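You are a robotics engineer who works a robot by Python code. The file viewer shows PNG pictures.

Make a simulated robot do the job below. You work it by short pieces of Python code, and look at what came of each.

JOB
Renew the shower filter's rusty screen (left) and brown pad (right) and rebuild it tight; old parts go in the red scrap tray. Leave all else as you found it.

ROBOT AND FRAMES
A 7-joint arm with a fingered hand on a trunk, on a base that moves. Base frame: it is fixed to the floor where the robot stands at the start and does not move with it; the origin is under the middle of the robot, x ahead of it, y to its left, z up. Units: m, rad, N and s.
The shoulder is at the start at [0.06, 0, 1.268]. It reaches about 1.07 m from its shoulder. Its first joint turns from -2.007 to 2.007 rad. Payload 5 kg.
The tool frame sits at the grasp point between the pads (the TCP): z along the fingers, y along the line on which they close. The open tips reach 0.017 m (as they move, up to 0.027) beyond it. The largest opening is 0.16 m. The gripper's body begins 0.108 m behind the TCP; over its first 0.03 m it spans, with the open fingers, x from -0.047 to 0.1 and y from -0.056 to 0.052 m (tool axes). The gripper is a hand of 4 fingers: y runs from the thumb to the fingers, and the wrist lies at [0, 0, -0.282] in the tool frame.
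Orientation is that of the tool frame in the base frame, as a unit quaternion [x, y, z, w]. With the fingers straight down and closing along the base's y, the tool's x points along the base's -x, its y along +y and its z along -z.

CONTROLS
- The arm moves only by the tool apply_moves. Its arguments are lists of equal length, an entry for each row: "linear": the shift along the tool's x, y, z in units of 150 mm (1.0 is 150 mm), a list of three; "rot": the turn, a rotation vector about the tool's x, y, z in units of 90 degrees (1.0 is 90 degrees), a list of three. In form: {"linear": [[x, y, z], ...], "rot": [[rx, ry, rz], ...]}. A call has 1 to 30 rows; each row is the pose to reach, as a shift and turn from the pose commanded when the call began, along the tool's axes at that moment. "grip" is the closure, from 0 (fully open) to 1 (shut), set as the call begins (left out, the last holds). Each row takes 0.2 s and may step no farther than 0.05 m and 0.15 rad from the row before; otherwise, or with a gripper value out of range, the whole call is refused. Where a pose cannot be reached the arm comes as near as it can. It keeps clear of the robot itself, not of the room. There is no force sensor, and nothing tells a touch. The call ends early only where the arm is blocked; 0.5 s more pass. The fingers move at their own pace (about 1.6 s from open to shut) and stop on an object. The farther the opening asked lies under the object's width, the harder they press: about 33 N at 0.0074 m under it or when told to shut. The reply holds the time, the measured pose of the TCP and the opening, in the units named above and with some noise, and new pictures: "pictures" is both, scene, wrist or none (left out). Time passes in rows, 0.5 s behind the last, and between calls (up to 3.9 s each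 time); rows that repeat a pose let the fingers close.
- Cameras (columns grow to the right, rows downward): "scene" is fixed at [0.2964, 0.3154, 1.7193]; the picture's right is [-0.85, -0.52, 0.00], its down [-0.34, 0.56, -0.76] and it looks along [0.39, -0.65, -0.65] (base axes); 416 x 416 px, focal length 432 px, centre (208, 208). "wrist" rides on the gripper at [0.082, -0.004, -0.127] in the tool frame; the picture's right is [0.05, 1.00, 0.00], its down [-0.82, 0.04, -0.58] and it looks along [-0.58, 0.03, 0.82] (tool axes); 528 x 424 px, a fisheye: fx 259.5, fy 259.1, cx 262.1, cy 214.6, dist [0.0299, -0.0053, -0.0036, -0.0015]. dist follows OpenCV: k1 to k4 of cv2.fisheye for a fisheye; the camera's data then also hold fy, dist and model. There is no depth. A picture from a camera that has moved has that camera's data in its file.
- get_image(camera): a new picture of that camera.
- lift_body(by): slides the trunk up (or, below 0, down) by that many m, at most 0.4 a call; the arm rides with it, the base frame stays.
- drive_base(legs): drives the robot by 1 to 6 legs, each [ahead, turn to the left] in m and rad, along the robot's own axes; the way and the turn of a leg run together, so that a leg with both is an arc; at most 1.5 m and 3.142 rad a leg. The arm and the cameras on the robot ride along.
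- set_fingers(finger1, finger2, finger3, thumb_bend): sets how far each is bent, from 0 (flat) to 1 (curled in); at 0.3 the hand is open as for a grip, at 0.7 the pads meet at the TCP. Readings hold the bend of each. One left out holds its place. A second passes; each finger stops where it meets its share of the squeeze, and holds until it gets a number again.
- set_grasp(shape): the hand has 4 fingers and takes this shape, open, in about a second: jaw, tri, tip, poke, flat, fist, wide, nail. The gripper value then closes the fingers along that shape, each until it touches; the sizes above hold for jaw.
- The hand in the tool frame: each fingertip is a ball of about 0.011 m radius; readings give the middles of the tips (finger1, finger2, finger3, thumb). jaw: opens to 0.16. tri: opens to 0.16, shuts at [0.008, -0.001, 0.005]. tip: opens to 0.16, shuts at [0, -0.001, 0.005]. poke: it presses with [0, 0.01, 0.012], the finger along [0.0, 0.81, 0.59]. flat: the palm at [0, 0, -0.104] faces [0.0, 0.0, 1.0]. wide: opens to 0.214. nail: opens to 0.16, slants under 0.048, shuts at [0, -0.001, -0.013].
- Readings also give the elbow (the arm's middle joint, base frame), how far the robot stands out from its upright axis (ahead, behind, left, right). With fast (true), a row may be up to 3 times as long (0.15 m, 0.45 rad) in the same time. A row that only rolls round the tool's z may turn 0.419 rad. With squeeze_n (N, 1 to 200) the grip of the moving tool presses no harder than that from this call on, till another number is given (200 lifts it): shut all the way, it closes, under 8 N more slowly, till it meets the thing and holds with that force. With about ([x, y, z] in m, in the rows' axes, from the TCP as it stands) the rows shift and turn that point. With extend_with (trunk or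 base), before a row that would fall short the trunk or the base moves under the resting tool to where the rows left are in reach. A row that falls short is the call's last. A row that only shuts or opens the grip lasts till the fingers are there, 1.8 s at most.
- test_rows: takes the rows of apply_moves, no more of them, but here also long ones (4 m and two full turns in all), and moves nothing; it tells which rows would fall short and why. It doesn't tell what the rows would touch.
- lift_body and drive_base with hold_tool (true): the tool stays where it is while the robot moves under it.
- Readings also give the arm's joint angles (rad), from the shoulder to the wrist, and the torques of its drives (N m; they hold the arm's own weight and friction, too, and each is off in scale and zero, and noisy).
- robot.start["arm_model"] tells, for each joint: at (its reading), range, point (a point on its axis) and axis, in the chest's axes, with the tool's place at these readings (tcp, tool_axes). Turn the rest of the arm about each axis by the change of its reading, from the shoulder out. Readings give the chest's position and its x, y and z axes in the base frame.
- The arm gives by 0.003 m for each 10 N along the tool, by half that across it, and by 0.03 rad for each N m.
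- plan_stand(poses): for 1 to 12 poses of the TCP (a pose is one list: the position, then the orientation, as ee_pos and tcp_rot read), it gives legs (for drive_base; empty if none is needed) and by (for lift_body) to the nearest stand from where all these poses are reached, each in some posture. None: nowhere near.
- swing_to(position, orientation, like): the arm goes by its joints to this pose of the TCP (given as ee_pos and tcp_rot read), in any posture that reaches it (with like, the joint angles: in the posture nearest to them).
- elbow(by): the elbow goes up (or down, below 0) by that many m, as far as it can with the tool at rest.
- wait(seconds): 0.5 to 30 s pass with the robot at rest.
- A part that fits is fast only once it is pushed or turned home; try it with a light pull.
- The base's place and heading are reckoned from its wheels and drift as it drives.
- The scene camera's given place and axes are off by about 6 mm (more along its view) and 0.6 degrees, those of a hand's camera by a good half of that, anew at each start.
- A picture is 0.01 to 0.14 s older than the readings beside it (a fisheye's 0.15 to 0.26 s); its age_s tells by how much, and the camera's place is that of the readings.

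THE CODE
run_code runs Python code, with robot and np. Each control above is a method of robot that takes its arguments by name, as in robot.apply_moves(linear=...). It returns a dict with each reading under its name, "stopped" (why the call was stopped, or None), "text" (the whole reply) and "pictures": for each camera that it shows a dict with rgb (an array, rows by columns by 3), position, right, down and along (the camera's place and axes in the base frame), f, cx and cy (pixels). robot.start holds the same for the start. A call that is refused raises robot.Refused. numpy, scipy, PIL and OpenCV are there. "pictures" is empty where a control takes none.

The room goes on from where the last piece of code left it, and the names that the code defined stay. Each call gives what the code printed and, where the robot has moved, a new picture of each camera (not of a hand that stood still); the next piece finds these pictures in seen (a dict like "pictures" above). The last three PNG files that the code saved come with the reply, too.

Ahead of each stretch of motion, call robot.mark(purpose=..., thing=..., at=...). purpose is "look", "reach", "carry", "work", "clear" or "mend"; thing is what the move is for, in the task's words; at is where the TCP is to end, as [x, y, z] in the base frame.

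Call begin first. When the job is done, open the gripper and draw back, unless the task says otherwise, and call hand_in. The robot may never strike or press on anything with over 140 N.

Request:
begin()

```text
The code runs in /workdir/runs/start0.
time_s: 0.0
ee_pos: [0.271, -0.4226, 1.102]
tcp_rot: [0.0, 1.0, 0.0, 0.0]
grip_width: 0.1599
shape: jaw
bend: [0.3, 0.3, 0.3, 0.3]
fingertips: [[0.0302, 0.0889, 0.0066], [-0.0001, 0.0892, 0.0069], [-0.0298, 0.0904, 0.0068], [-0.0001, -0.0923, 0.0042]]
joint angles: [0.97, 0.321, -0.157, 2.009, -0.185, 0.953, -2.99]
joint torques: [0.14, -18.25, -1.32, -9.53, 0.17, 0.08, 0.12]
elbow: [0.1446, -0.137, 1.6233]
trunk travel left (down, up): [-0.877, 0.113]
robot x, y, heading: [0.0014, 0.0007, 0.003]
stands out: [0.331, 0.302, 0.345, 0.53]
chest position: [0.0004, 0.0007, 1.2678]
chest axes: [[1.0, 0.0, 0.0], [0.0, 1.0, 0.0001], [0.0, -0.0001, 1.0]]
at 0 s; pictures: scene, wrist
```

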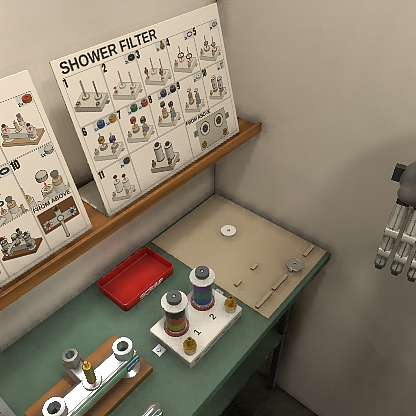

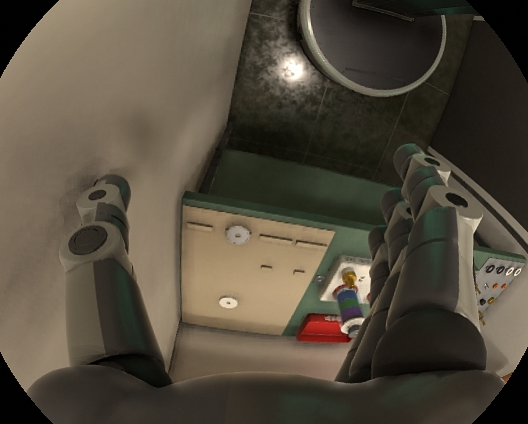

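```python
from PIL import Image
import cv2, json
print({k:v for k,v in robot.start.items() if k not in('pictures','text')})
for k,p in robot.start['pictures'].items():
    print(k,{a:b for a,b in p.items() if a!='rgb'})
def crop(rgb,box,s,name):
    im=Image.fromarray(np.asarray(rgb).astype(np.uint8)).crop(box)
    im=im.resize((int(im.width*s),int(im.height*s)),Image.BICUBIC); im.save(name)
sc=robot.start['pictures']['scene']['rgb']
crop(sc,(40,0,250,220),5,'a.png')
crop(sc,(90,190,340,416),4.5,'b.png')
crop(robot.start['pictures']['wrist']['rgb'],(170,170,528,380),3.2,'c.png')
```

```text
{'stopped': None, 'time_s': 0.0, 'ee_pos': [0.271, -0.4226, 1.102], 'tcp_rot': [0.0, 1.0, 0.0, 0.0], 'grip_width': 0.1599, 'shape': 'jaw', 'bend': [0.3, 0.3, 0.3, 0.3], 'fingertips': [[0.0302, 0.0889, 0.0066], [-0.0001, 0.0892, 0.0069], [-0.0298, 0.0904, 0.0068], [-0.0001, -0.0923, 0.0042]], 'joint angles': [0.97, 0.321, -0.157, 2.009, -0.185, 0.953, -2.99], 'joint torques': [0.14, -18.25, -1.32, -9.53, 0.17, 0.08, 0.12], 'elbow': [0.1446, -0.137, 1.6233], 'trunk travel left (down, up)': [-0.877, 0.113], 'robot x, y, heading': [0.0014, 0.0007, 0.003], 'stands out': [0.331, 0.302, 0.345, 0.53], 'chest position': [0.0004, 0.0007, 1.2678], 'chest axes': [[1.0, 0.0, 0.0], [0.0, 1.0, 0.0001], [0.0, -0.0001, 1.0]], 'arm_model': {'at': [0.9711, 0.32044, -0.15708, 2.00887, -0.18518, 0.9533, -2.9901], 'range': [[-1.95477, 1.95477], [-0.31416, 2.70526], [-2.56563, 2.56563], [0.03491, 2.56563], [-2.86234, 2.86234], [-2.86234, 2.86234], [-3.00197, 3.00197]], 'point': [[0.06, 0.0001, -0.0999], [0.06, 0.0001, 0.0001], [0.0806, -0.0301, 0.1102], [0.1446, -0.1346, 0.355], [0.1937, -0.2427, 0.2976], [0.2704, -0.4219, 0.1147], [0.2704, -0.4219, 0.0447]], 'axis': [[0.0, -0.0001, -1.0], [0.8255, 0.5644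, 0.0], [0.1778, -0.26, 0.9491], [0.8991, 0.4349, -0.0493], [0.2868, -0.6704, -0.6843], [0.856, 0.1307, -0.5002], [0.0, -0.0001, -1.0]], 'slides': [False, False, False, False, False, False, False], 'tcp': [0.2704, -0.4219, -0.167], 'tool_axes': [[-1.0, 0.0, 0.0], [0.0, 1.0, -0.0001], [0.0, -0.0001, -1.0]]}}
scene {'position': array([0.2964, 0.3154, 1.7193]), 'right': array([-0.8541, -0.5201,  0.    ]), 'down': array([-0.3401,  0.5586, -0.7565]), 'along': array([ 0.3934, -0.6461, -0.654 ]), 'f': 431.5, 'cx': 208.0, 'cy': 208.0, 'age_s': 0.123}
wrist {'position': array([ 0.1882, -0.4261,  1.2279]), 'right': array([-5.180e-02,  9.987e-01,  9.000e-04]), 'down': array([0.8159, 0.0419, 0.5766]), 'along': array([ 0.5758,  0.0306, -0.817 ]), 'f': 259.5, 'cx': 262.1, 'cy': 214.6, 'fy': 259.1, 'dist': array([ 0.0299, -0.0053, -0.0036, -0.0015]), 'model': 'fisheye', 'age_s': 0.208}
at 0 s; pictures: a.png, b.png, c.png
```

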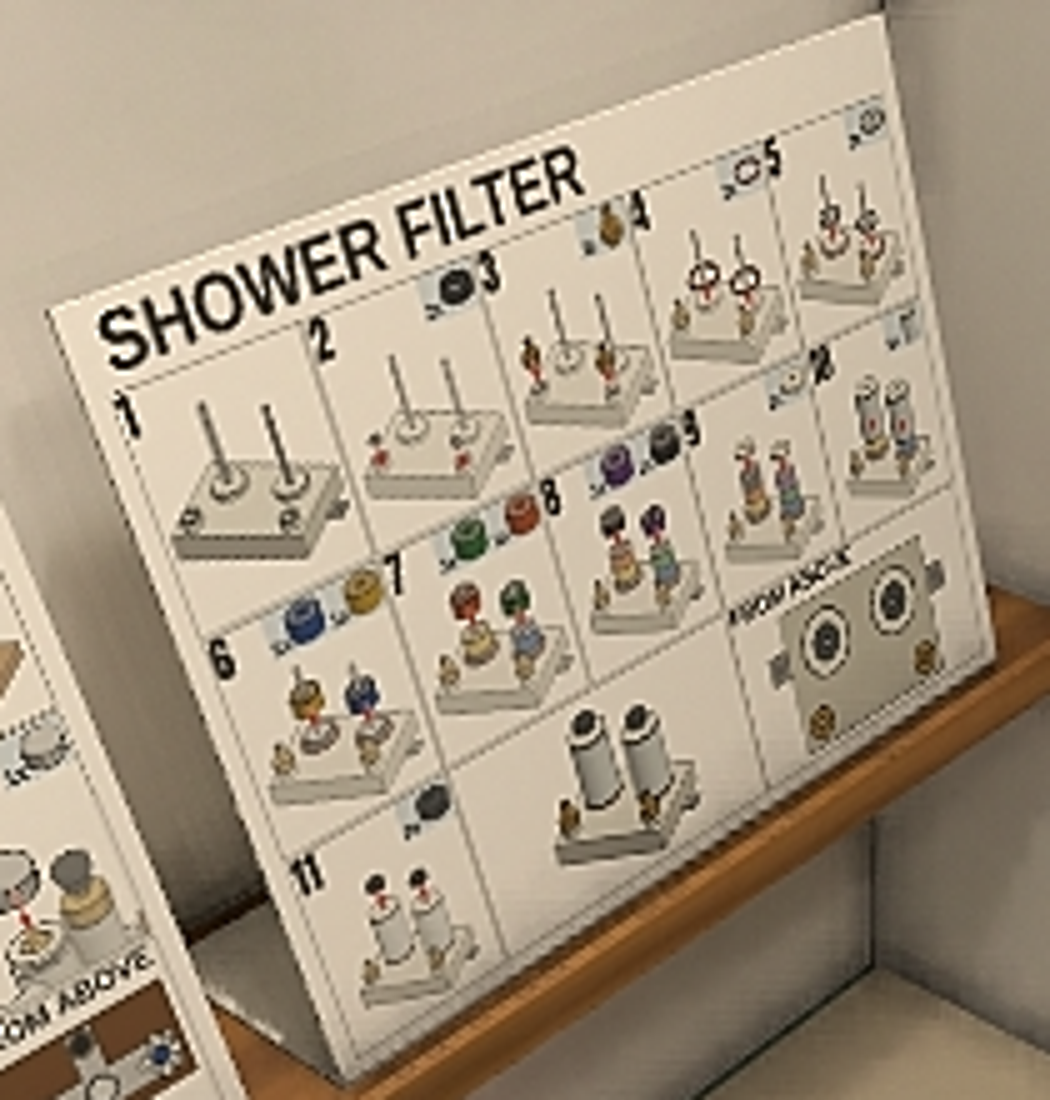

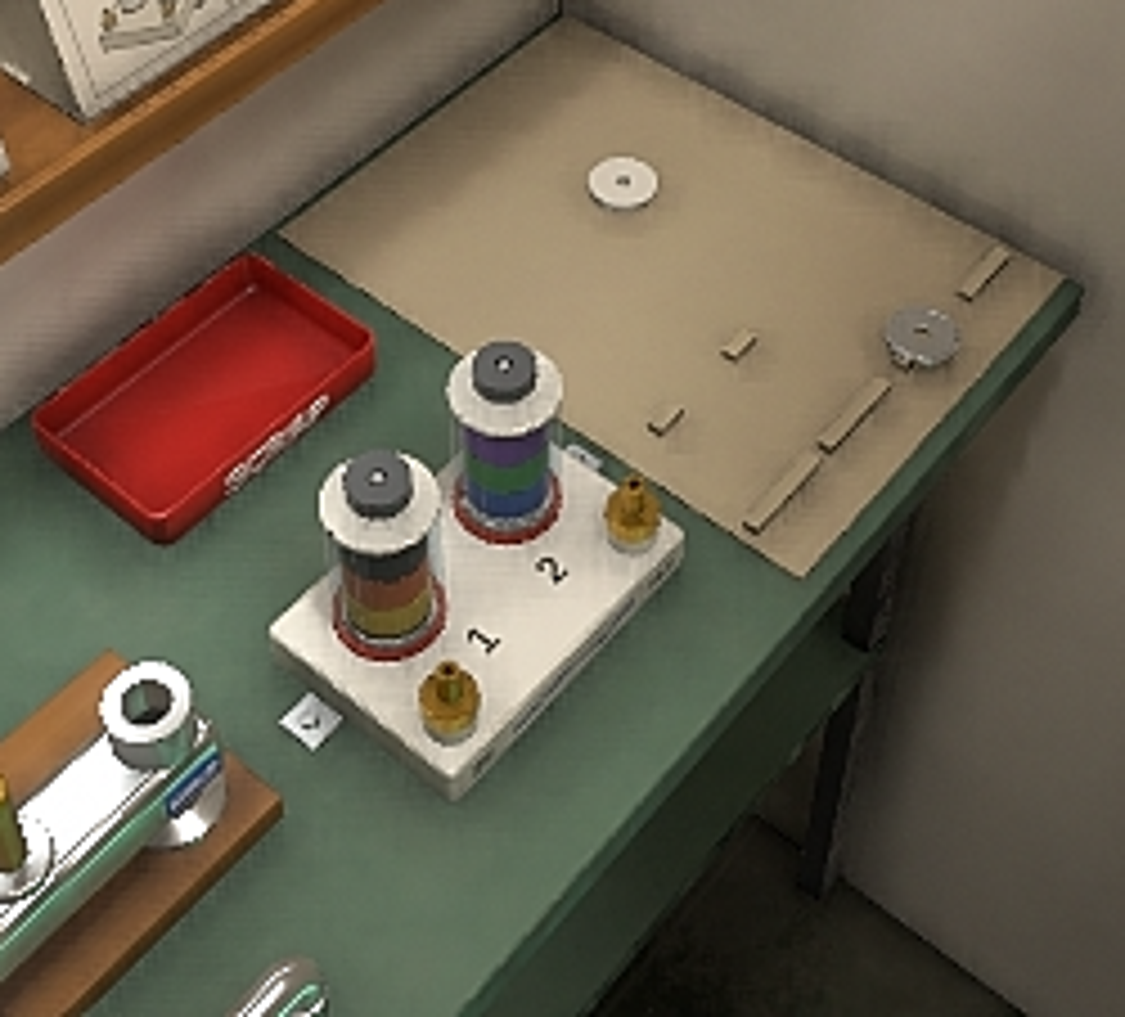

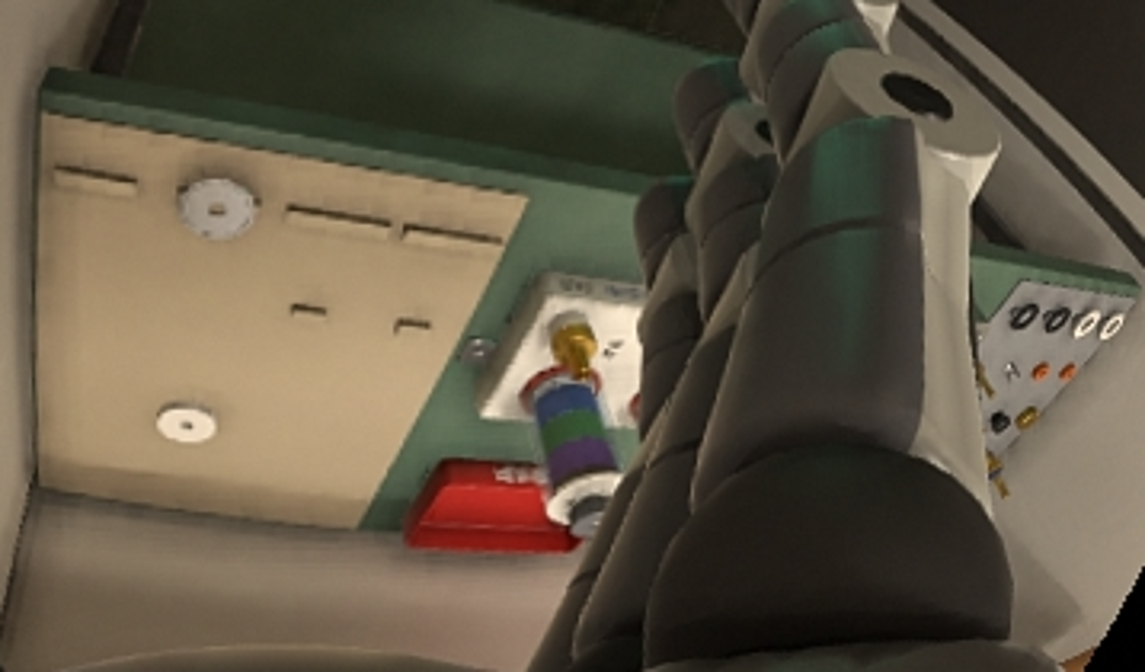

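```python
from scipy.spatial.transform import Rotation as Rot
def ray(p,u,v):
    x=(u-p['cx'])/p['f']; y=(v-p['cy'])/p.get('fy',p['f'])
    if p.get('model')=='fisheye':
        td=np.hypot(x,y); k=p['dist']; t=td
        for _ in range(20):
            t=td/(1+k[0]*t**2+k[1]*t**4+k[2]*t**6+k[3]*t**8)
        s=np.sin(t)/td if td>1e-9 else 1
        d=np.array([x*s,y*s,np.cos(t)])
    else: d=np.array([x,y,1.]); 
    d=d[0]*np.array(p['right'])+d[1]*np.array(p['down'])+d[2]*np.array(p['along'])
    return np.array(p['position']),d/np.linalg.norm(d)
def proj(p,X):
    X=np.asarray(X,float)-np.array(p['position'])
    x=X@np.array(p['right']);y=X@np.array(p['down']);z=X@np.array(p['along'])
    if p.get('model')=='fisheye':
        r=np.hypot(x,y);t=np.arctan2(r,z);k=p['dist']
        td=t*(1+k[0]*t**2+k[1]*t**4+k[2]*t**6+k[3]*t**8)
        s=td/np.maximum(r,1e-12)
        return np.stack([p['cx']+p['f']*x*s,p['cy']+p['fy']*y*s],-1)
    return np.stack([p['cx']+p['f']*x/z,p['cy']+p['f']*y/z],-1)
def onz(p,u,v,z):
    o,d=ray(p,u,v); return o+d*(z-o[2])/d[2]
def tri(obs):
    A=np.zeros((3,3));b=np.zeros(3)
    R=[ray(*o) for o in obs]
    for o,d in R:
        M=np.eye(3)-np.outer(d,d);A+=M;b+=M@o
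    X=np.linalg.solve(A,b)
    return X,[float(np.linalg.norm(np.cross(X-o,d))) for o,d in R]
def avg(cam,n=8):
    ps=[]
    for i in range(n):
        r=robot.get_image(camera=cam)
        ps.append(r['pictures'][cam])
    p=dict(ps[-1]); p['rgb']=np.mean([q['rgb'].astype(float) for q in ps],0)
    for k in('position','right','down','along'): p[k]=np.mean([q[k] for q in ps],0)
    return p
r=robot.get_image(camera='scene'); print(r.keys(), r['text'])
S0=avg('scene',12); W0=avg('wrist',12)
def crop(rgb,box,s,name,grid=0):
    a=np.clip(np.asarray(rgb),0,255).astype(np.uint8)
    im=Image.fromarray(a).crop(box)
    im=im.resize((int(im.width*s),int(im.height*s)),Image.LANCZOS)
    if grid:
        from PIL import ImageDraw
        d=ImageDraw.Draw(im)
        for u in range((box[0]//grid+1)*grid,box[2],grid):
            x=(u-box[0]+.5)*s; d.line([x,0,x,8],fill=(255,255,0)); d.text((x+2,8),str(u),fill=(255,255,0))
        for v in range((box[1]//grid+1)*grid,box[3],grid):
            y=(v-box[1]+.5)*s; d.line([0,y,8,y],fill=(255,255,0)); d.text((10,y-4),str(v),fill=(255,255,0))
    im.save(name); return im
crop(S0['rgb'],(140,250,260,380),9,'a.png',10)
crop(S0['rgb'],(200,190,340,330),8,'b.png',10)
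crop(W0['rgb'],(170,180,390,360),5.5,'c.png',10)
```

```text
dict_keys(['stopped', 'text', 'taken', 'pictures']) taken
at 0 s; pictures: a.png, b.png, c.png
```

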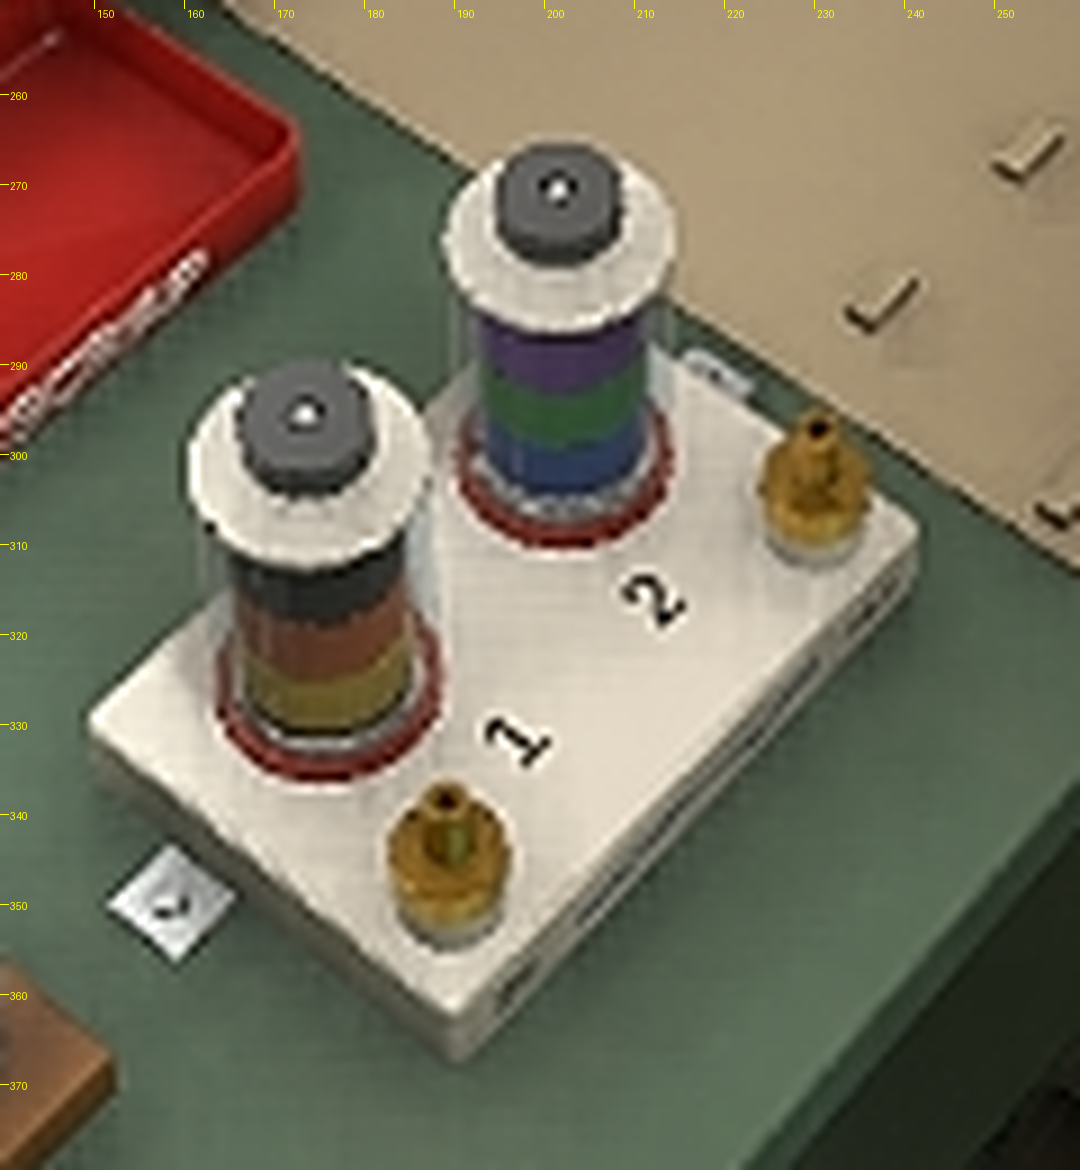

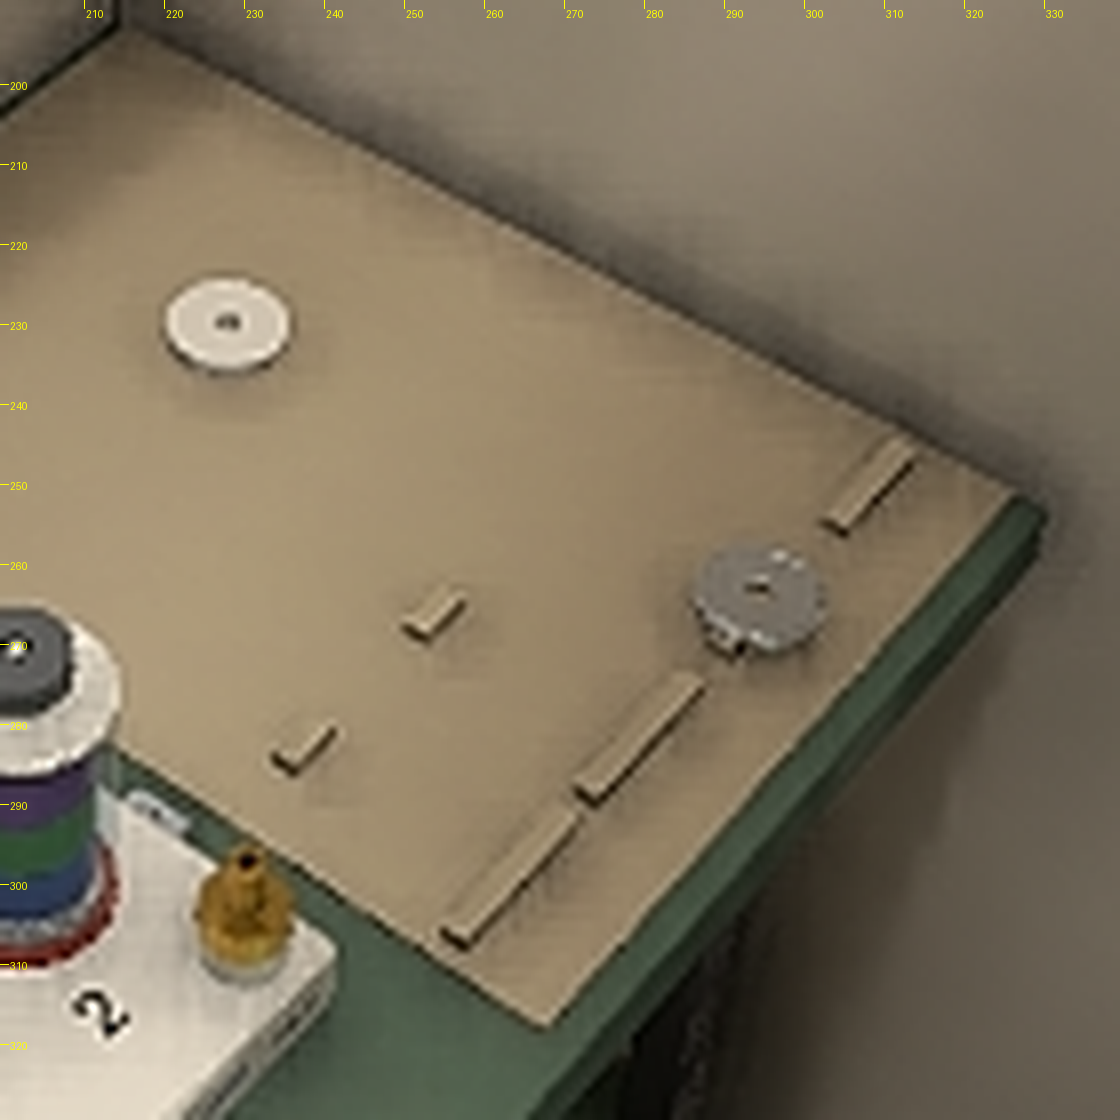

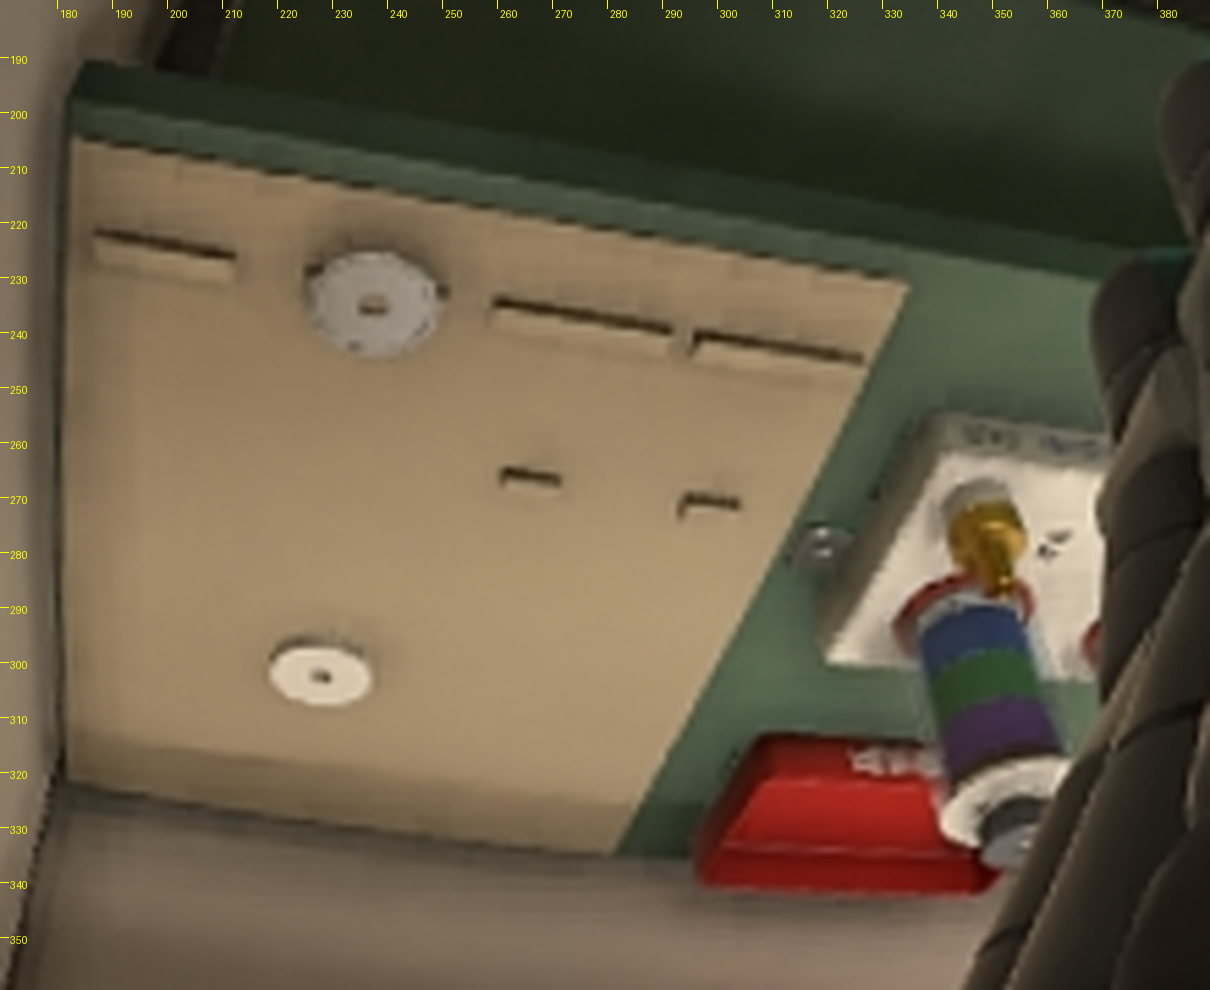

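```python
np.set_printoptions(precision=4,suppress=True,linewidth=150)
def px(box,s,x,y): return (box[0]+x/s-.5, box[1]+y/s-.5)
A=lambda x,y:(S0,)+px((140,250),9,x,y)
B=lambda x,y:(S0,)+px((200,190),8,x,y)
C=lambda x,y:(W0,)+px((170,180),5.5,x,y)
pts={'pad':[B(228,322),C(321,676)],'screen':[B(758,586),C(373,305)],'matFL':[B(545,1028),C(909,286)],'matFR':[B(1016,494),C(72,136)],
'nip2':[A(818,429),C(1003,587)],'nut2':[A(558,188),C(1021,850)],'ridge a':[B(435,613),C(530,487)],'ridge b':[B(305,743),C(711,511)],'basecorner':[A(919,527),C(942,450)],'tab':[A(716,375),C(822,547)],'matBR':[B(122,28),C(64,780)]}
for k,o in pts.items(): print(k,*tri(o))
```

```text
pad [ 0.7144 -0.4821  0.8583] [0.0009794175874736659, 0.0009794175874734863]
screen [ 0.4987 -0.4574  0.8617] [0.0037541047712223567, 0.0037541047712224083]
matFL [ 0.4876 -0.2721  0.8526] [0.002176304962715476, 0.0021763049627154174]
matFR [ 0.4435 -0.5574  0.8475] [0.0025811189405770653, 0.0025811189405768845]
nip2 [ 0.5689 -0.2318  0.9213] [0.002314270652676108, 0.0023142706526760163]
nut2 [ 0.6378 -0.2177  0.9889] [0.00029836732929327116, 0.00029836732929319483]
ridge a [ 0.5883 -0.398   0.8561] [0.001637257125368787, 0.0016372571253689518]
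ridge b [ 0.5986 -0.3268  0.8569] [0.0016345565512236849, 0.0016345565512236068]
basecorner [ 0.5469 -0.2503  0.8742] [0.002483077753096506, 0.002483077753096629]
tab [ 0.6239 -0.2777  0.8553] [0.0033931056217714798, 0.0033931056217713605]
matBR [ 0.8424 -0.6234  0.8461] [0.001172479822633796, 0.0011724798226334487]
at 0 s; pictures: none, as the robot has not moved
```

```python
from PIL import ImageDraw
def ortho(p,z,xr,yr,res,name,grid=0.05):
    xs=np.arange(xr[1],xr[0],-res); ys=np.arange(yr[1],yr[0],-res)
    X,Y=np.meshgrid(xs,ys,indexing='ij')
    uv=proj(p,np.stack([X,Y,np.full_like(X,z)],-1)).astype(np.float32)
    im=cv2.remap(np.asarray(p['rgb']).astype(np.float32),uv[...,0],uv[...,1],cv2.INTER_CUBIC)
    im=Image.fromarray(np.clip(im,0,255).astype(np.uint8))
    if grid:
        d=ImageDraw.Draw(im)
        gx=np.arange(np.ceil(xr[0]/grid)*grid,xr[1],grid); gy=np.arange(np.ceil(yr[0]/grid)*grid,yr[1],grid)
        for x in gx:
            r_=(xr[1]-x)/res; d.text((2,r_-5),'%.3f'%x,fill=(255,255,0))
            for y in gy:
                c=(yr[1]-y)/res; d.line([c-3,r_,c+3,r_],fill=(0,255,255)); d.line([c,r_-3,c,r_+3],fill=(0,255,255))
        for y in gy: d.text(((yr[1]-y)/res-15,2),'%.3f'%y,fill=(255,255,0))
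    if name: im.save(name)
    return im
ortho(S0,0.852,(0.35,1.0),(-0.7,0.2),0.0008,'a.png')
ortho(W0,0.852,(0.35,1.0),(-0.7,0.2),0.0008,'b.png')
src=np.float32([[49.5,62],[216,3],[239,132],[108,217]]);dst=np.float32([[0,0],[1200,0],[1200,950],[0,950]])
H=cv2.getPerspectiveTransform(src,dst)
Image.fromarray(np.clip(cv2.warpPerspective(S0['rgb'].astype(np.float32),H,(1200,950),flags=cv2.INTER_LANCZOS4),0,255).astype(np.uint8)).save('c.png')
for nm,(x,y) in {'nut1':(305,413),'nut2':(558,188)}.items(): print(nm,onz(*A(x,y),0.989))
for nm,(x,y) in {'nip1':(447,797),'nip2':(818,429)}.items(): print(nm,onz(*A(x,y),0.921))
for nm,(x,y) in {'c1':(88,718),'c2':(455,1015),'c3':(919,527)}.items(): print(nm,onz(*A(x,y),0.875))
```

```text
nut1 [ 0.652 -0.129  0.989]
nut2 [ 0.638  -0.2179  0.989 ]
nip1 [ 0.5934 -0.0964  0.921 ]
nip2 [ 0.5711 -0.234   0.921 ]
c1 [ 0.6998 -0.0921  0.875 ]
c2 [ 0.5771 -0.0725  0.875 ]
c3 [ 0.5489 -0.2517  0.875 ]
at 0 s; pictures: a.png, b.png, c.png
```

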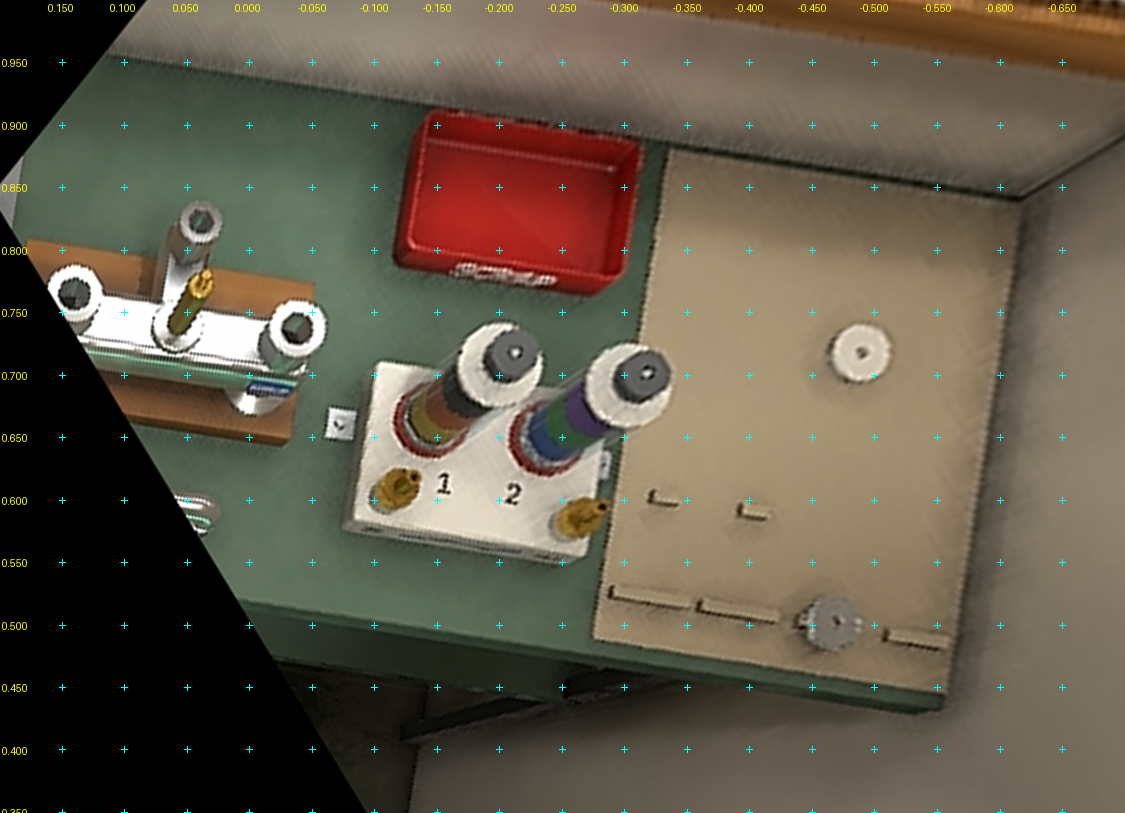

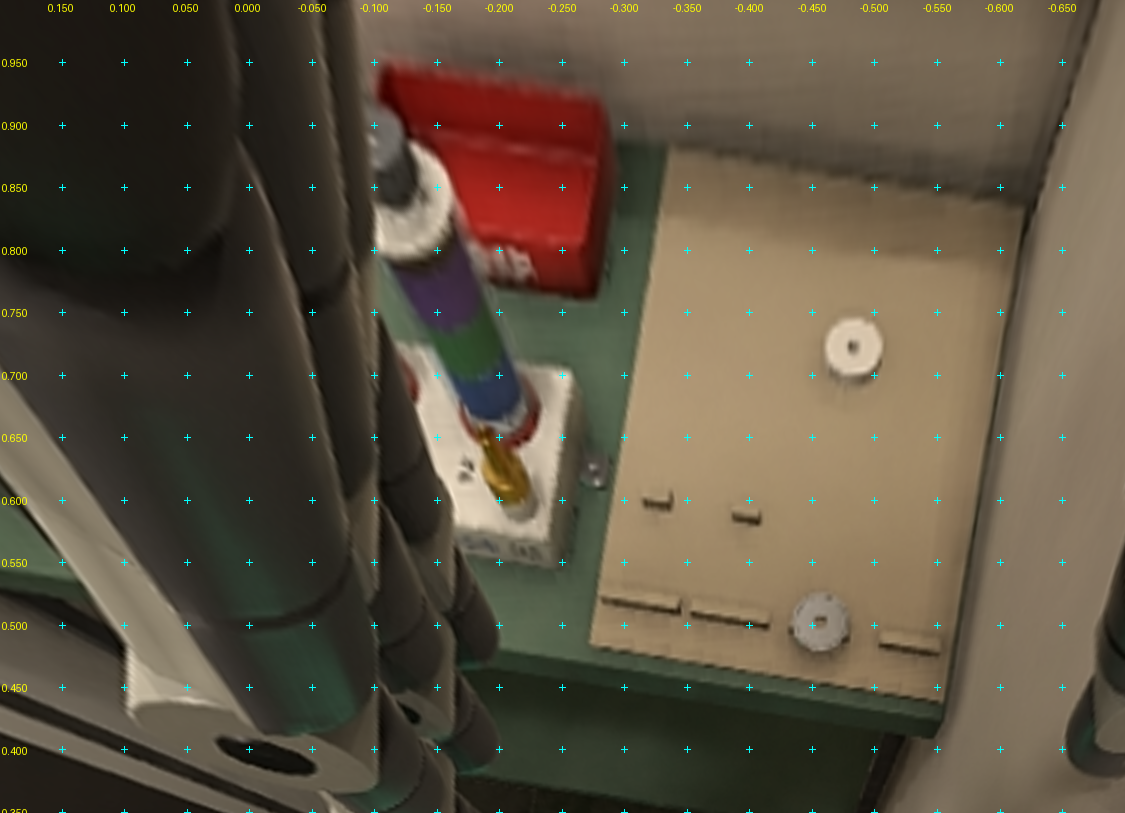

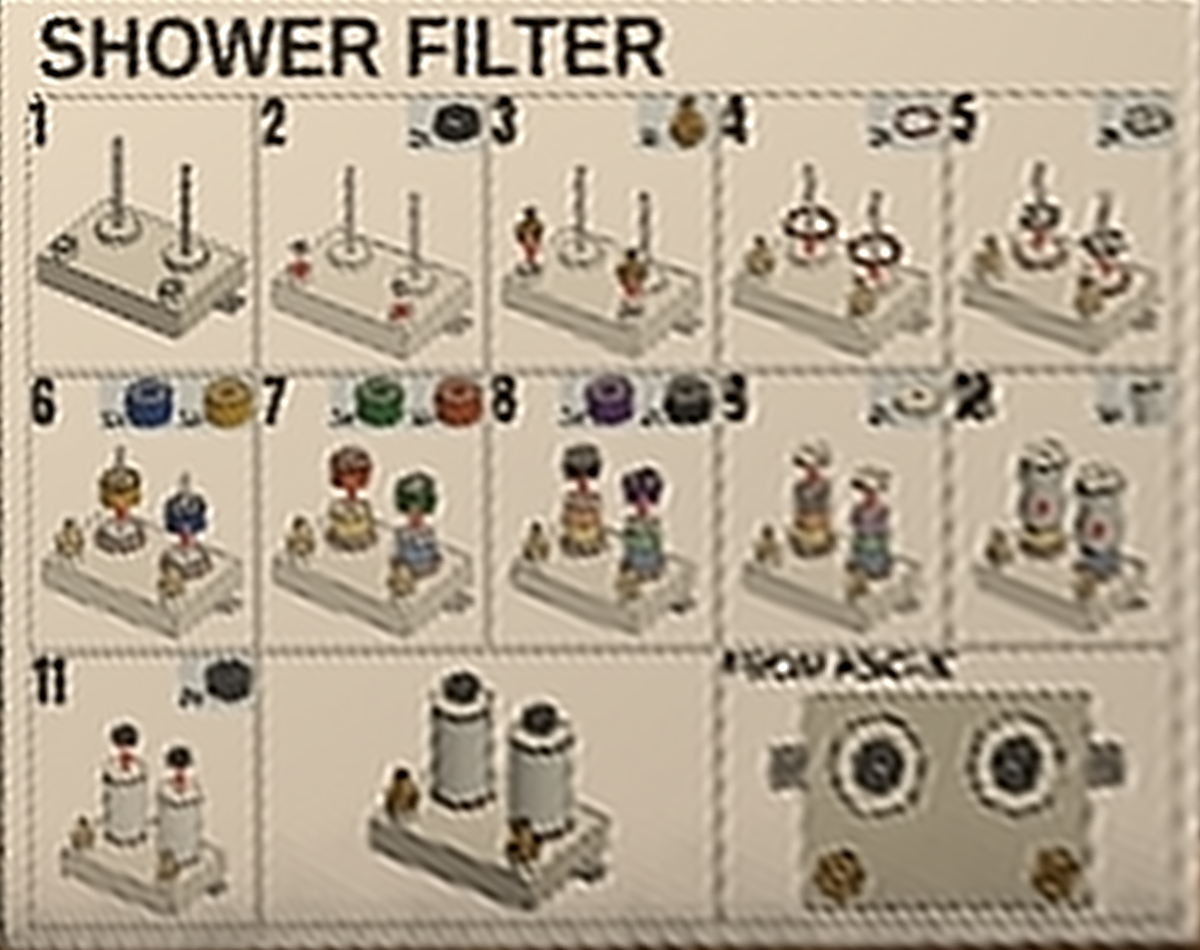

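```python
AM=robot.start['arm_model']
def fk(q):
    T=np.eye(4); pts=[]
    for i in range(7):
        a=np.array(AM['axis'][i]);a/=np.linalg.norm(a);p=np.array(AM['point'][i])
        pts.append(T[:3,:3]@p+T[:3,3])
        R=Rot.from_rotvec(a*(q[i]-AM['at'][i])).as_matrix()
        M=np.eye(4);M[:3,:3]=R;M[:3,3]=p-R@p;T=T@M
    return T[:3,:3]@np.array(AM['tcp'])+T[:3,3],T[:3,:3]@np.array(AM['tool_axes']).T,pts
def Rdown(psi):
    x=np.array([np.cos(psi),np.sin(psi),0]);z=np.array([0,0,-1.]);return np.stack([x,np.cross(z,x),z],1)
from scipy.optimize import least_squares
def ik(p,R,q0,chest):
    def f(q):
        P,Rr,_=fk(q);return np.r_[(P+chest-p)*10,Rot.from_matrix(Rr@R.T).as_rotvec()*3,0.02*q[2]]
    s=least_squares(f,q0);return s.x,np.abs(s.fun[:6]).max()
ch=np.array([0.14,0,1.268]);q0=np.array(AM['at'])
for nm,p in {'c1':[.652,-.129,1.0],'c1lo':[.652,-.129,.9],'c2':[.638,-.218,1.0],'pad':[.714,-.482,.87],'scr':[.5,-.457,.87],'tray':[.81,-.21,.91]}.items():
    q,e=ik(np.array(p),Rdown(np.radians(81)),np.array([.3,.6,0,1.5,-.3,1,-1.5]),ch);print(nm,q,round(e,4))
YAW=-0.155;ea=np.array([np.cos(YAW),np.sin(YAW),0]);el=np.array([-np.sin(YAW),np.cos(YAW),0])
def al(p): return np.array([p@ea,p@el,p[2]])
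print('wall floor line',al(onz(W0,229,119,0)),al(onz(W0,249,10,0)))
def onplane(p,u,v,n,c):
    o,d=ray(p,u,v);return o+d*(c-o@n)/(d@n)
for uv in[(262,122),(262,130),(240,118),(215,193)]: print('shelf end on wall',al(onplane(S0,*uv,el,-0.50)))
crop(S0['rgb'],(190,90,290,210),8,'a.png',10)
print(robot.test_rows(linear=[[-1.5,1.9,0]],rot=[[0,0,1]])['text'])
```

```text
c1 [ 0.2783  0.5018 -0.      2.0572 -0.174   0.6762 -0.2953] 0.0
c1lo [ 0.2782  0.7251 -0.      2.0326 -0.1125  0.4444 -0.2337] 0.0
c2 [ 0.4621  0.5346  0.      1.9952 -0.1834  0.7105 -0.4884] 0.0
pad [ 0.7534  1.2039  0.      1.0522 -0.2775  1.0352 -0.8738] 0.0
scr [ 0.9901  0.8939 -0.      1.7561 -0.1455  0.5698 -0.9783] 0.0
tray [ 0.3317  0.9872  0.      1.3903 -0.2342  0.8902 -0.4089] 0.0
wall floor line [ 0.5848 -0.4824  0.    ] [ 0.0644 -0.4873  0.    ]
shelf end on wall [ 0.7838 -0.5     1.1501]
shelf end on wall [ 0.7815 -0.5     1.127 ]
shelf end on wall [ 0.855  -0.5     1.1362]
shelf end on wall [ 0.9391 -0.5     0.8304]
every row is in reach
fingertips at the last pose, as now bent (base frame): [[0.585, -0.107, 1.094], [0.585, -0.137, 1.094], [0.585, -0.167, 1.094], [0.403, -0.137, 1.097]]
at 0 s; pictures: scene, wrist, a.png
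```

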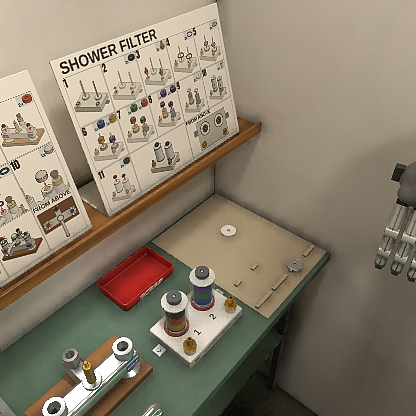

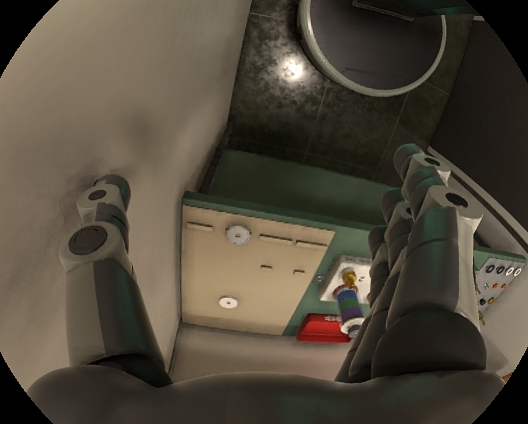

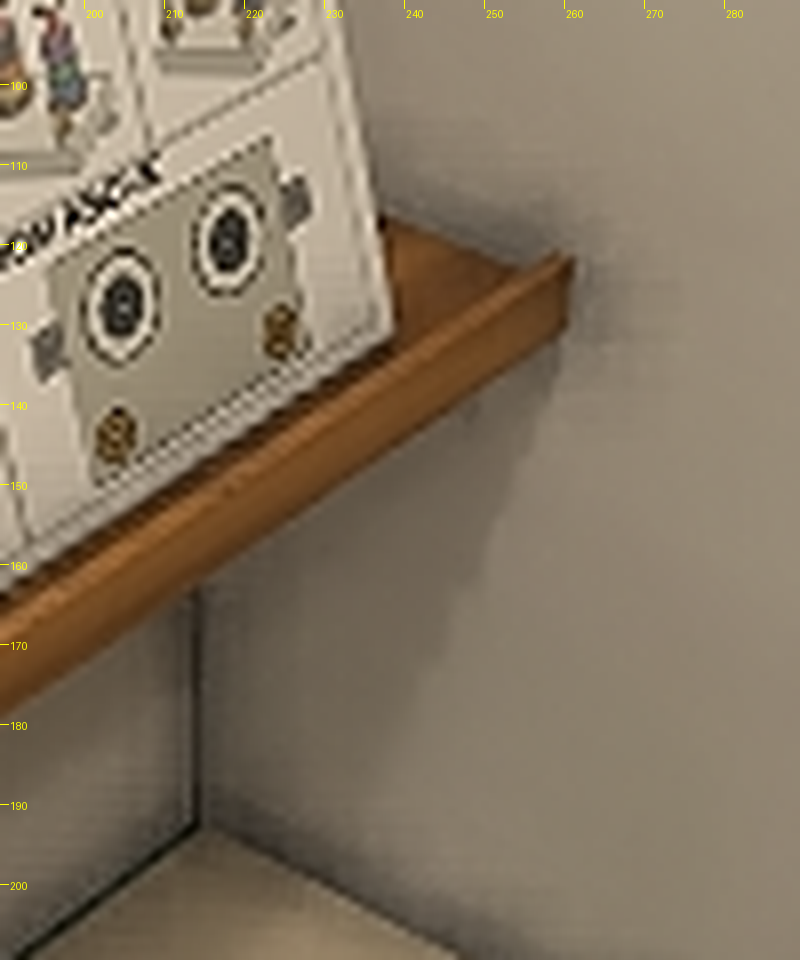

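```python
from scipy.spatial.transform import Slerp
from scipy.ndimage import gaussian_filter1d
CMD={'p':np.array(robot.start['ee_pos'],float),'R':Rot.from_quat(robot.start['tcp_rot']).as_matrix()}
LOG=[]
def RT(psi_deg,lean=0.):
    # tool down, camera side toward bench angle psi (0=away from robot, 90=left, 180=toward robot); lean: wrist goes toward camera side
    return Rdown(np.radians(psi_deg)+YAW)@Rot.from_euler('y',-np.radians(lean)).as_matrix()
def P(a,l,z): return ea*a+el*l+np.array([0,0,z])
def meas(r): return np.array(r['ee_pos']),Rot.from_quat(r['tcp_rot']).as_matrix()
def show(r):
    p,R=meas(r)
    print('t',r['time_s'],'stopped',r['stopped'],'alz',al(p),'err mm',(al(p)-al(CMD['p']))*1000,'rot err',Rot.from_matrix(CMD['R'].T@R).as_rotvec(),'w',r['grip_width'])
    print('  q',r['joint angles'],'tau',r['joint torques']); print('  bend',r['bend'],'tips',r['fingertips'])
def rows_from(poses):
    lin=[];rot=[];prev=np.zeros(3)
    for p,R in poses:
        lin.append((CMD['R'].T@(p-CMD['p'])/0.15).tolist())
        v=Rot.from_matrix(CMD['R'].T@R).as_rotvec();n=np.linalg.norm(v)
        if n>1e-6:
            c=[v/n*(n+2*np.pi*k) for k in(-1,0,1)];v=min(c,key=lambda x:np.linalg.norm(x-prev))
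        prev=v;rot.append((v/(np.pi/2)).tolist())
    return lin,rot
def plan(wps,v=0.04,w=0.13,rnd=0.5,ease=1.5):
    # waypoints (p,R[,v]) -> rows; corners rounded, eased at both ends
    ps=[CMD['p']];Rs=[CMD['R']];T=[0.]
    for wp in wps:
        vv=wp[2] if len(wp)>2 else v
        d=max(np.linalg.norm(wp[0]-ps[-1])/vv,np.linalg.norm(Rot.from_matrix(Rs[-1].T@wp[1]).as_rotvec())/w,1e-3)
        ps.append(np.array(wp[0],float));Rs.append(wp[1]);T.append(T[-1]+d)
    ps=np.array(ps);T=np.array(T);sl=Slerp(T,Rot.from_matrix(np.array(Rs)))
    e=min(ease,T[-1]);n=int(np.ceil(T[-1]+e-1e-6))
    tt=np.linspace(0,n,n*20+1);sp=np.minimum(1,np.minimum(tt,n-tt)/max(e,1e-6)+1e-6);s=np.r_[0,np.cumsum((sp[1:]+sp[:-1])/2)];s=np.clip(s/s[-1]*T[-1],0,T[-1])
    pp=np.stack([np.interp(s,T,ps[:,i]) for i in range(3)],1)
    if rnd>0 and len(wps)>1:
        m=int(rnd*20*4)+1;ext=np.r_[2*pp[0]-pp[m:0:-1],pp,2*pp[-1]-pp[-2:-m-2:-1]] if len(pp)>m+1 else None
        if ext is not None: pp=gaussian_filter1d(ext,rnd*20,axis=0)[m:-m]
    out=[(pp[i*20],sl(s[i*20]).as_matrix()) for i in range(1,n+1)];out[-1]=(ps[-1],Rs[-1])
    return out
def run(poses,quiet=False,**kw):
    kw.setdefault('pictures','none')
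    while poses:
        part,poses=poses[:30],poses[30:]
        lin,rot=rows_from(part)
        r=robot.apply_moves(linear=lin,rot=rot,**kw)
        CMD['p'],CMD['R']=part[-1][0].copy(),part[-1][1].copy()
        LOG.append({k:v for k,v in r.items() if k!='pictures'})
        if r['stopped']:
            print('STOPPED',r['text']);show(r);raise RuntimeError('stopped')
    if not quiet: show(r)
    return r
def go(wps,v=0.04,w=0.13,rnd=0.5,ease=1.5,**kw): return run(plan(wps,v,w,rnd,ease),**kw)
print(RT(180,20))
tgt=np.array([0.42,-0.16,1.08])
robot.mark(purpose='reach',thing='left nut of the shower filter',at=[0.56,-0.16,1.08])
r=go([(tgt,RT(180))],grip=0.55)
W1=avg('wrist',6);S1=avg('scene',6)
r=robot.drive_base(legs=[[0.14,0]]);print(r['text'])
```

```text
[[-0.9284  0.1544  0.3379]
 [ 0.1451  0.988  -0.0528]
 [-0.342   0.     -0.9397]]
t 2.5 stopped None alz [ 0.4404 -0.0939  1.0784] err mm [ 0.7163 -0.6978 -1.6   ] rot err [ 0.0038 -0.0023 -0.0028] w 0.0712
  q [0.445, 0.197, 0.031, 2.262, -0.22, 0.792, -2.03] tau [0.34, -14.48, -0.57, -8.82, 0.21, -0.06, 0.09]
  bend [0.52, 0.52, 0.52, 0.52] tips [[0.0294, 0.0462, 0.0065], [-0.0005, 0.0462, 0.0054], [-0.0299, 0.0462, 0.0059], [0.0, -0.048, 0.0036]]
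time_s: 3.8
ee_pos: [0.5573, -0.159, 1.0791]
tcp_rot: [0.075, 0.997, -0.001, 0.002]
grip_width: 0.0713
shape: jaw
bend: [0.52, 0.52, 0.52, 0.52]
fingertips: [[0.0294, 0.0462, 0.0065], [-0.0005, 0.0462, 0.0054], [-0.0299, 0.0462, 0.0059], [0.0, -0.048, 0.0036]]
joint angles: [0.447, 0.195, 0.031, 2.262, -0.216, 0.792, -2.035]
joint torques: [0.31, -13.85, 0.27, -8.85, 0.29, -0.06, 0.1]
elbow: [0.3012, -0.0483, 1.638]
trunk travel left (down, up): [-0.877, 0.113]
robot x, y, heading: [0.1361, -0.0007, -0.003]
stands out: [0.482, 0.302, 0.345, 0.345]
chest position: [0.1369, 0.0001, 1.2679]
chest axes: [[1.0, -0.0002, 0.0016], [0.0002, 1.0, 0.0], [-0.0016, 0.0, 1.0]]
at 4 s; pictures: scene, wrist
```

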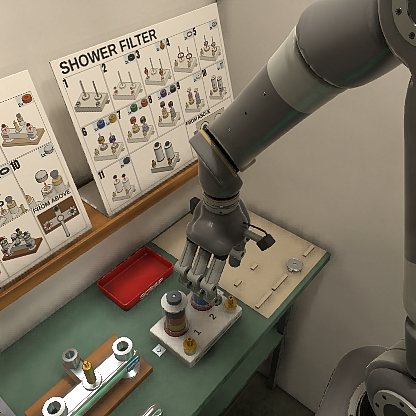

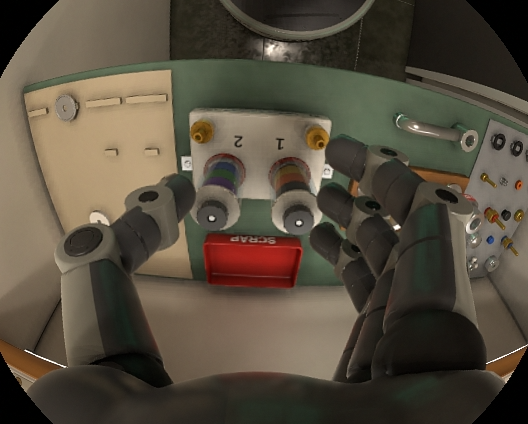

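```python
ps=[robot.get_image(camera='wrist')['pictures']['wrist'] for i in range(4)]
for p in ps: print(p['position'],p['along'],p['right'],p['age_s'])
t=robot.test_rows(linear=[[0,0,0]],rot=[[0,0,0]]);print({k:v for k,v in t.items() if k!='pictures'})
W2=avg('wrist',10);S2=avg('scene',8)
crop(W2['rgb'],(175,95,345,245),6.5,'a.png',10)
crop(W1['rgb'],(175,190,345,370),6,'b.png',10)
crop(W1['rgb'],(0,0,528,424),2,'c.png',50)
```

```text
[ 0.4744 -0.1511  1.2068] [ 0.5777 -0.0587 -0.8142] [ 0.0983  0.9952 -0.0019] 0.222
[ 0.4744 -0.1511  1.2068] [ 0.5777 -0.0587 -0.8142] [ 0.0983  0.9952 -0.0019] 0.222
[ 0.4744 -0.1511  1.2068] [ 0.5777 -0.0587 -0.8142] [ 0.0983  0.9952 -0.0019] 0.222
[ 0.4744 -0.1511  1.2068] [ 0.5777 -0.0587 -0.8142] [ 0.0983  0.9952 -0.0019] 0.222
{'stopped': None, 'text': 'every row is in reach\nfingertips at the last pose, as now bent (base frame): [[0.535, -0.11, 1.073], [0.565, -0.114, 1.073], [0.595, -0.119, 1.073], [0.551, -0.207, 1.075]]', 'every row is in reach': '', 'fingertips at the last pose, as now bent (base frame)': [[0.535, -0.11, 1.073], [0.565, -0.114, 1.073], [0.595, -0.119, 1.073], [0.551, -0.207, 1.075]]}
at 4 s; pictures: scene, wrist, a.png, b.png, c.png
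```

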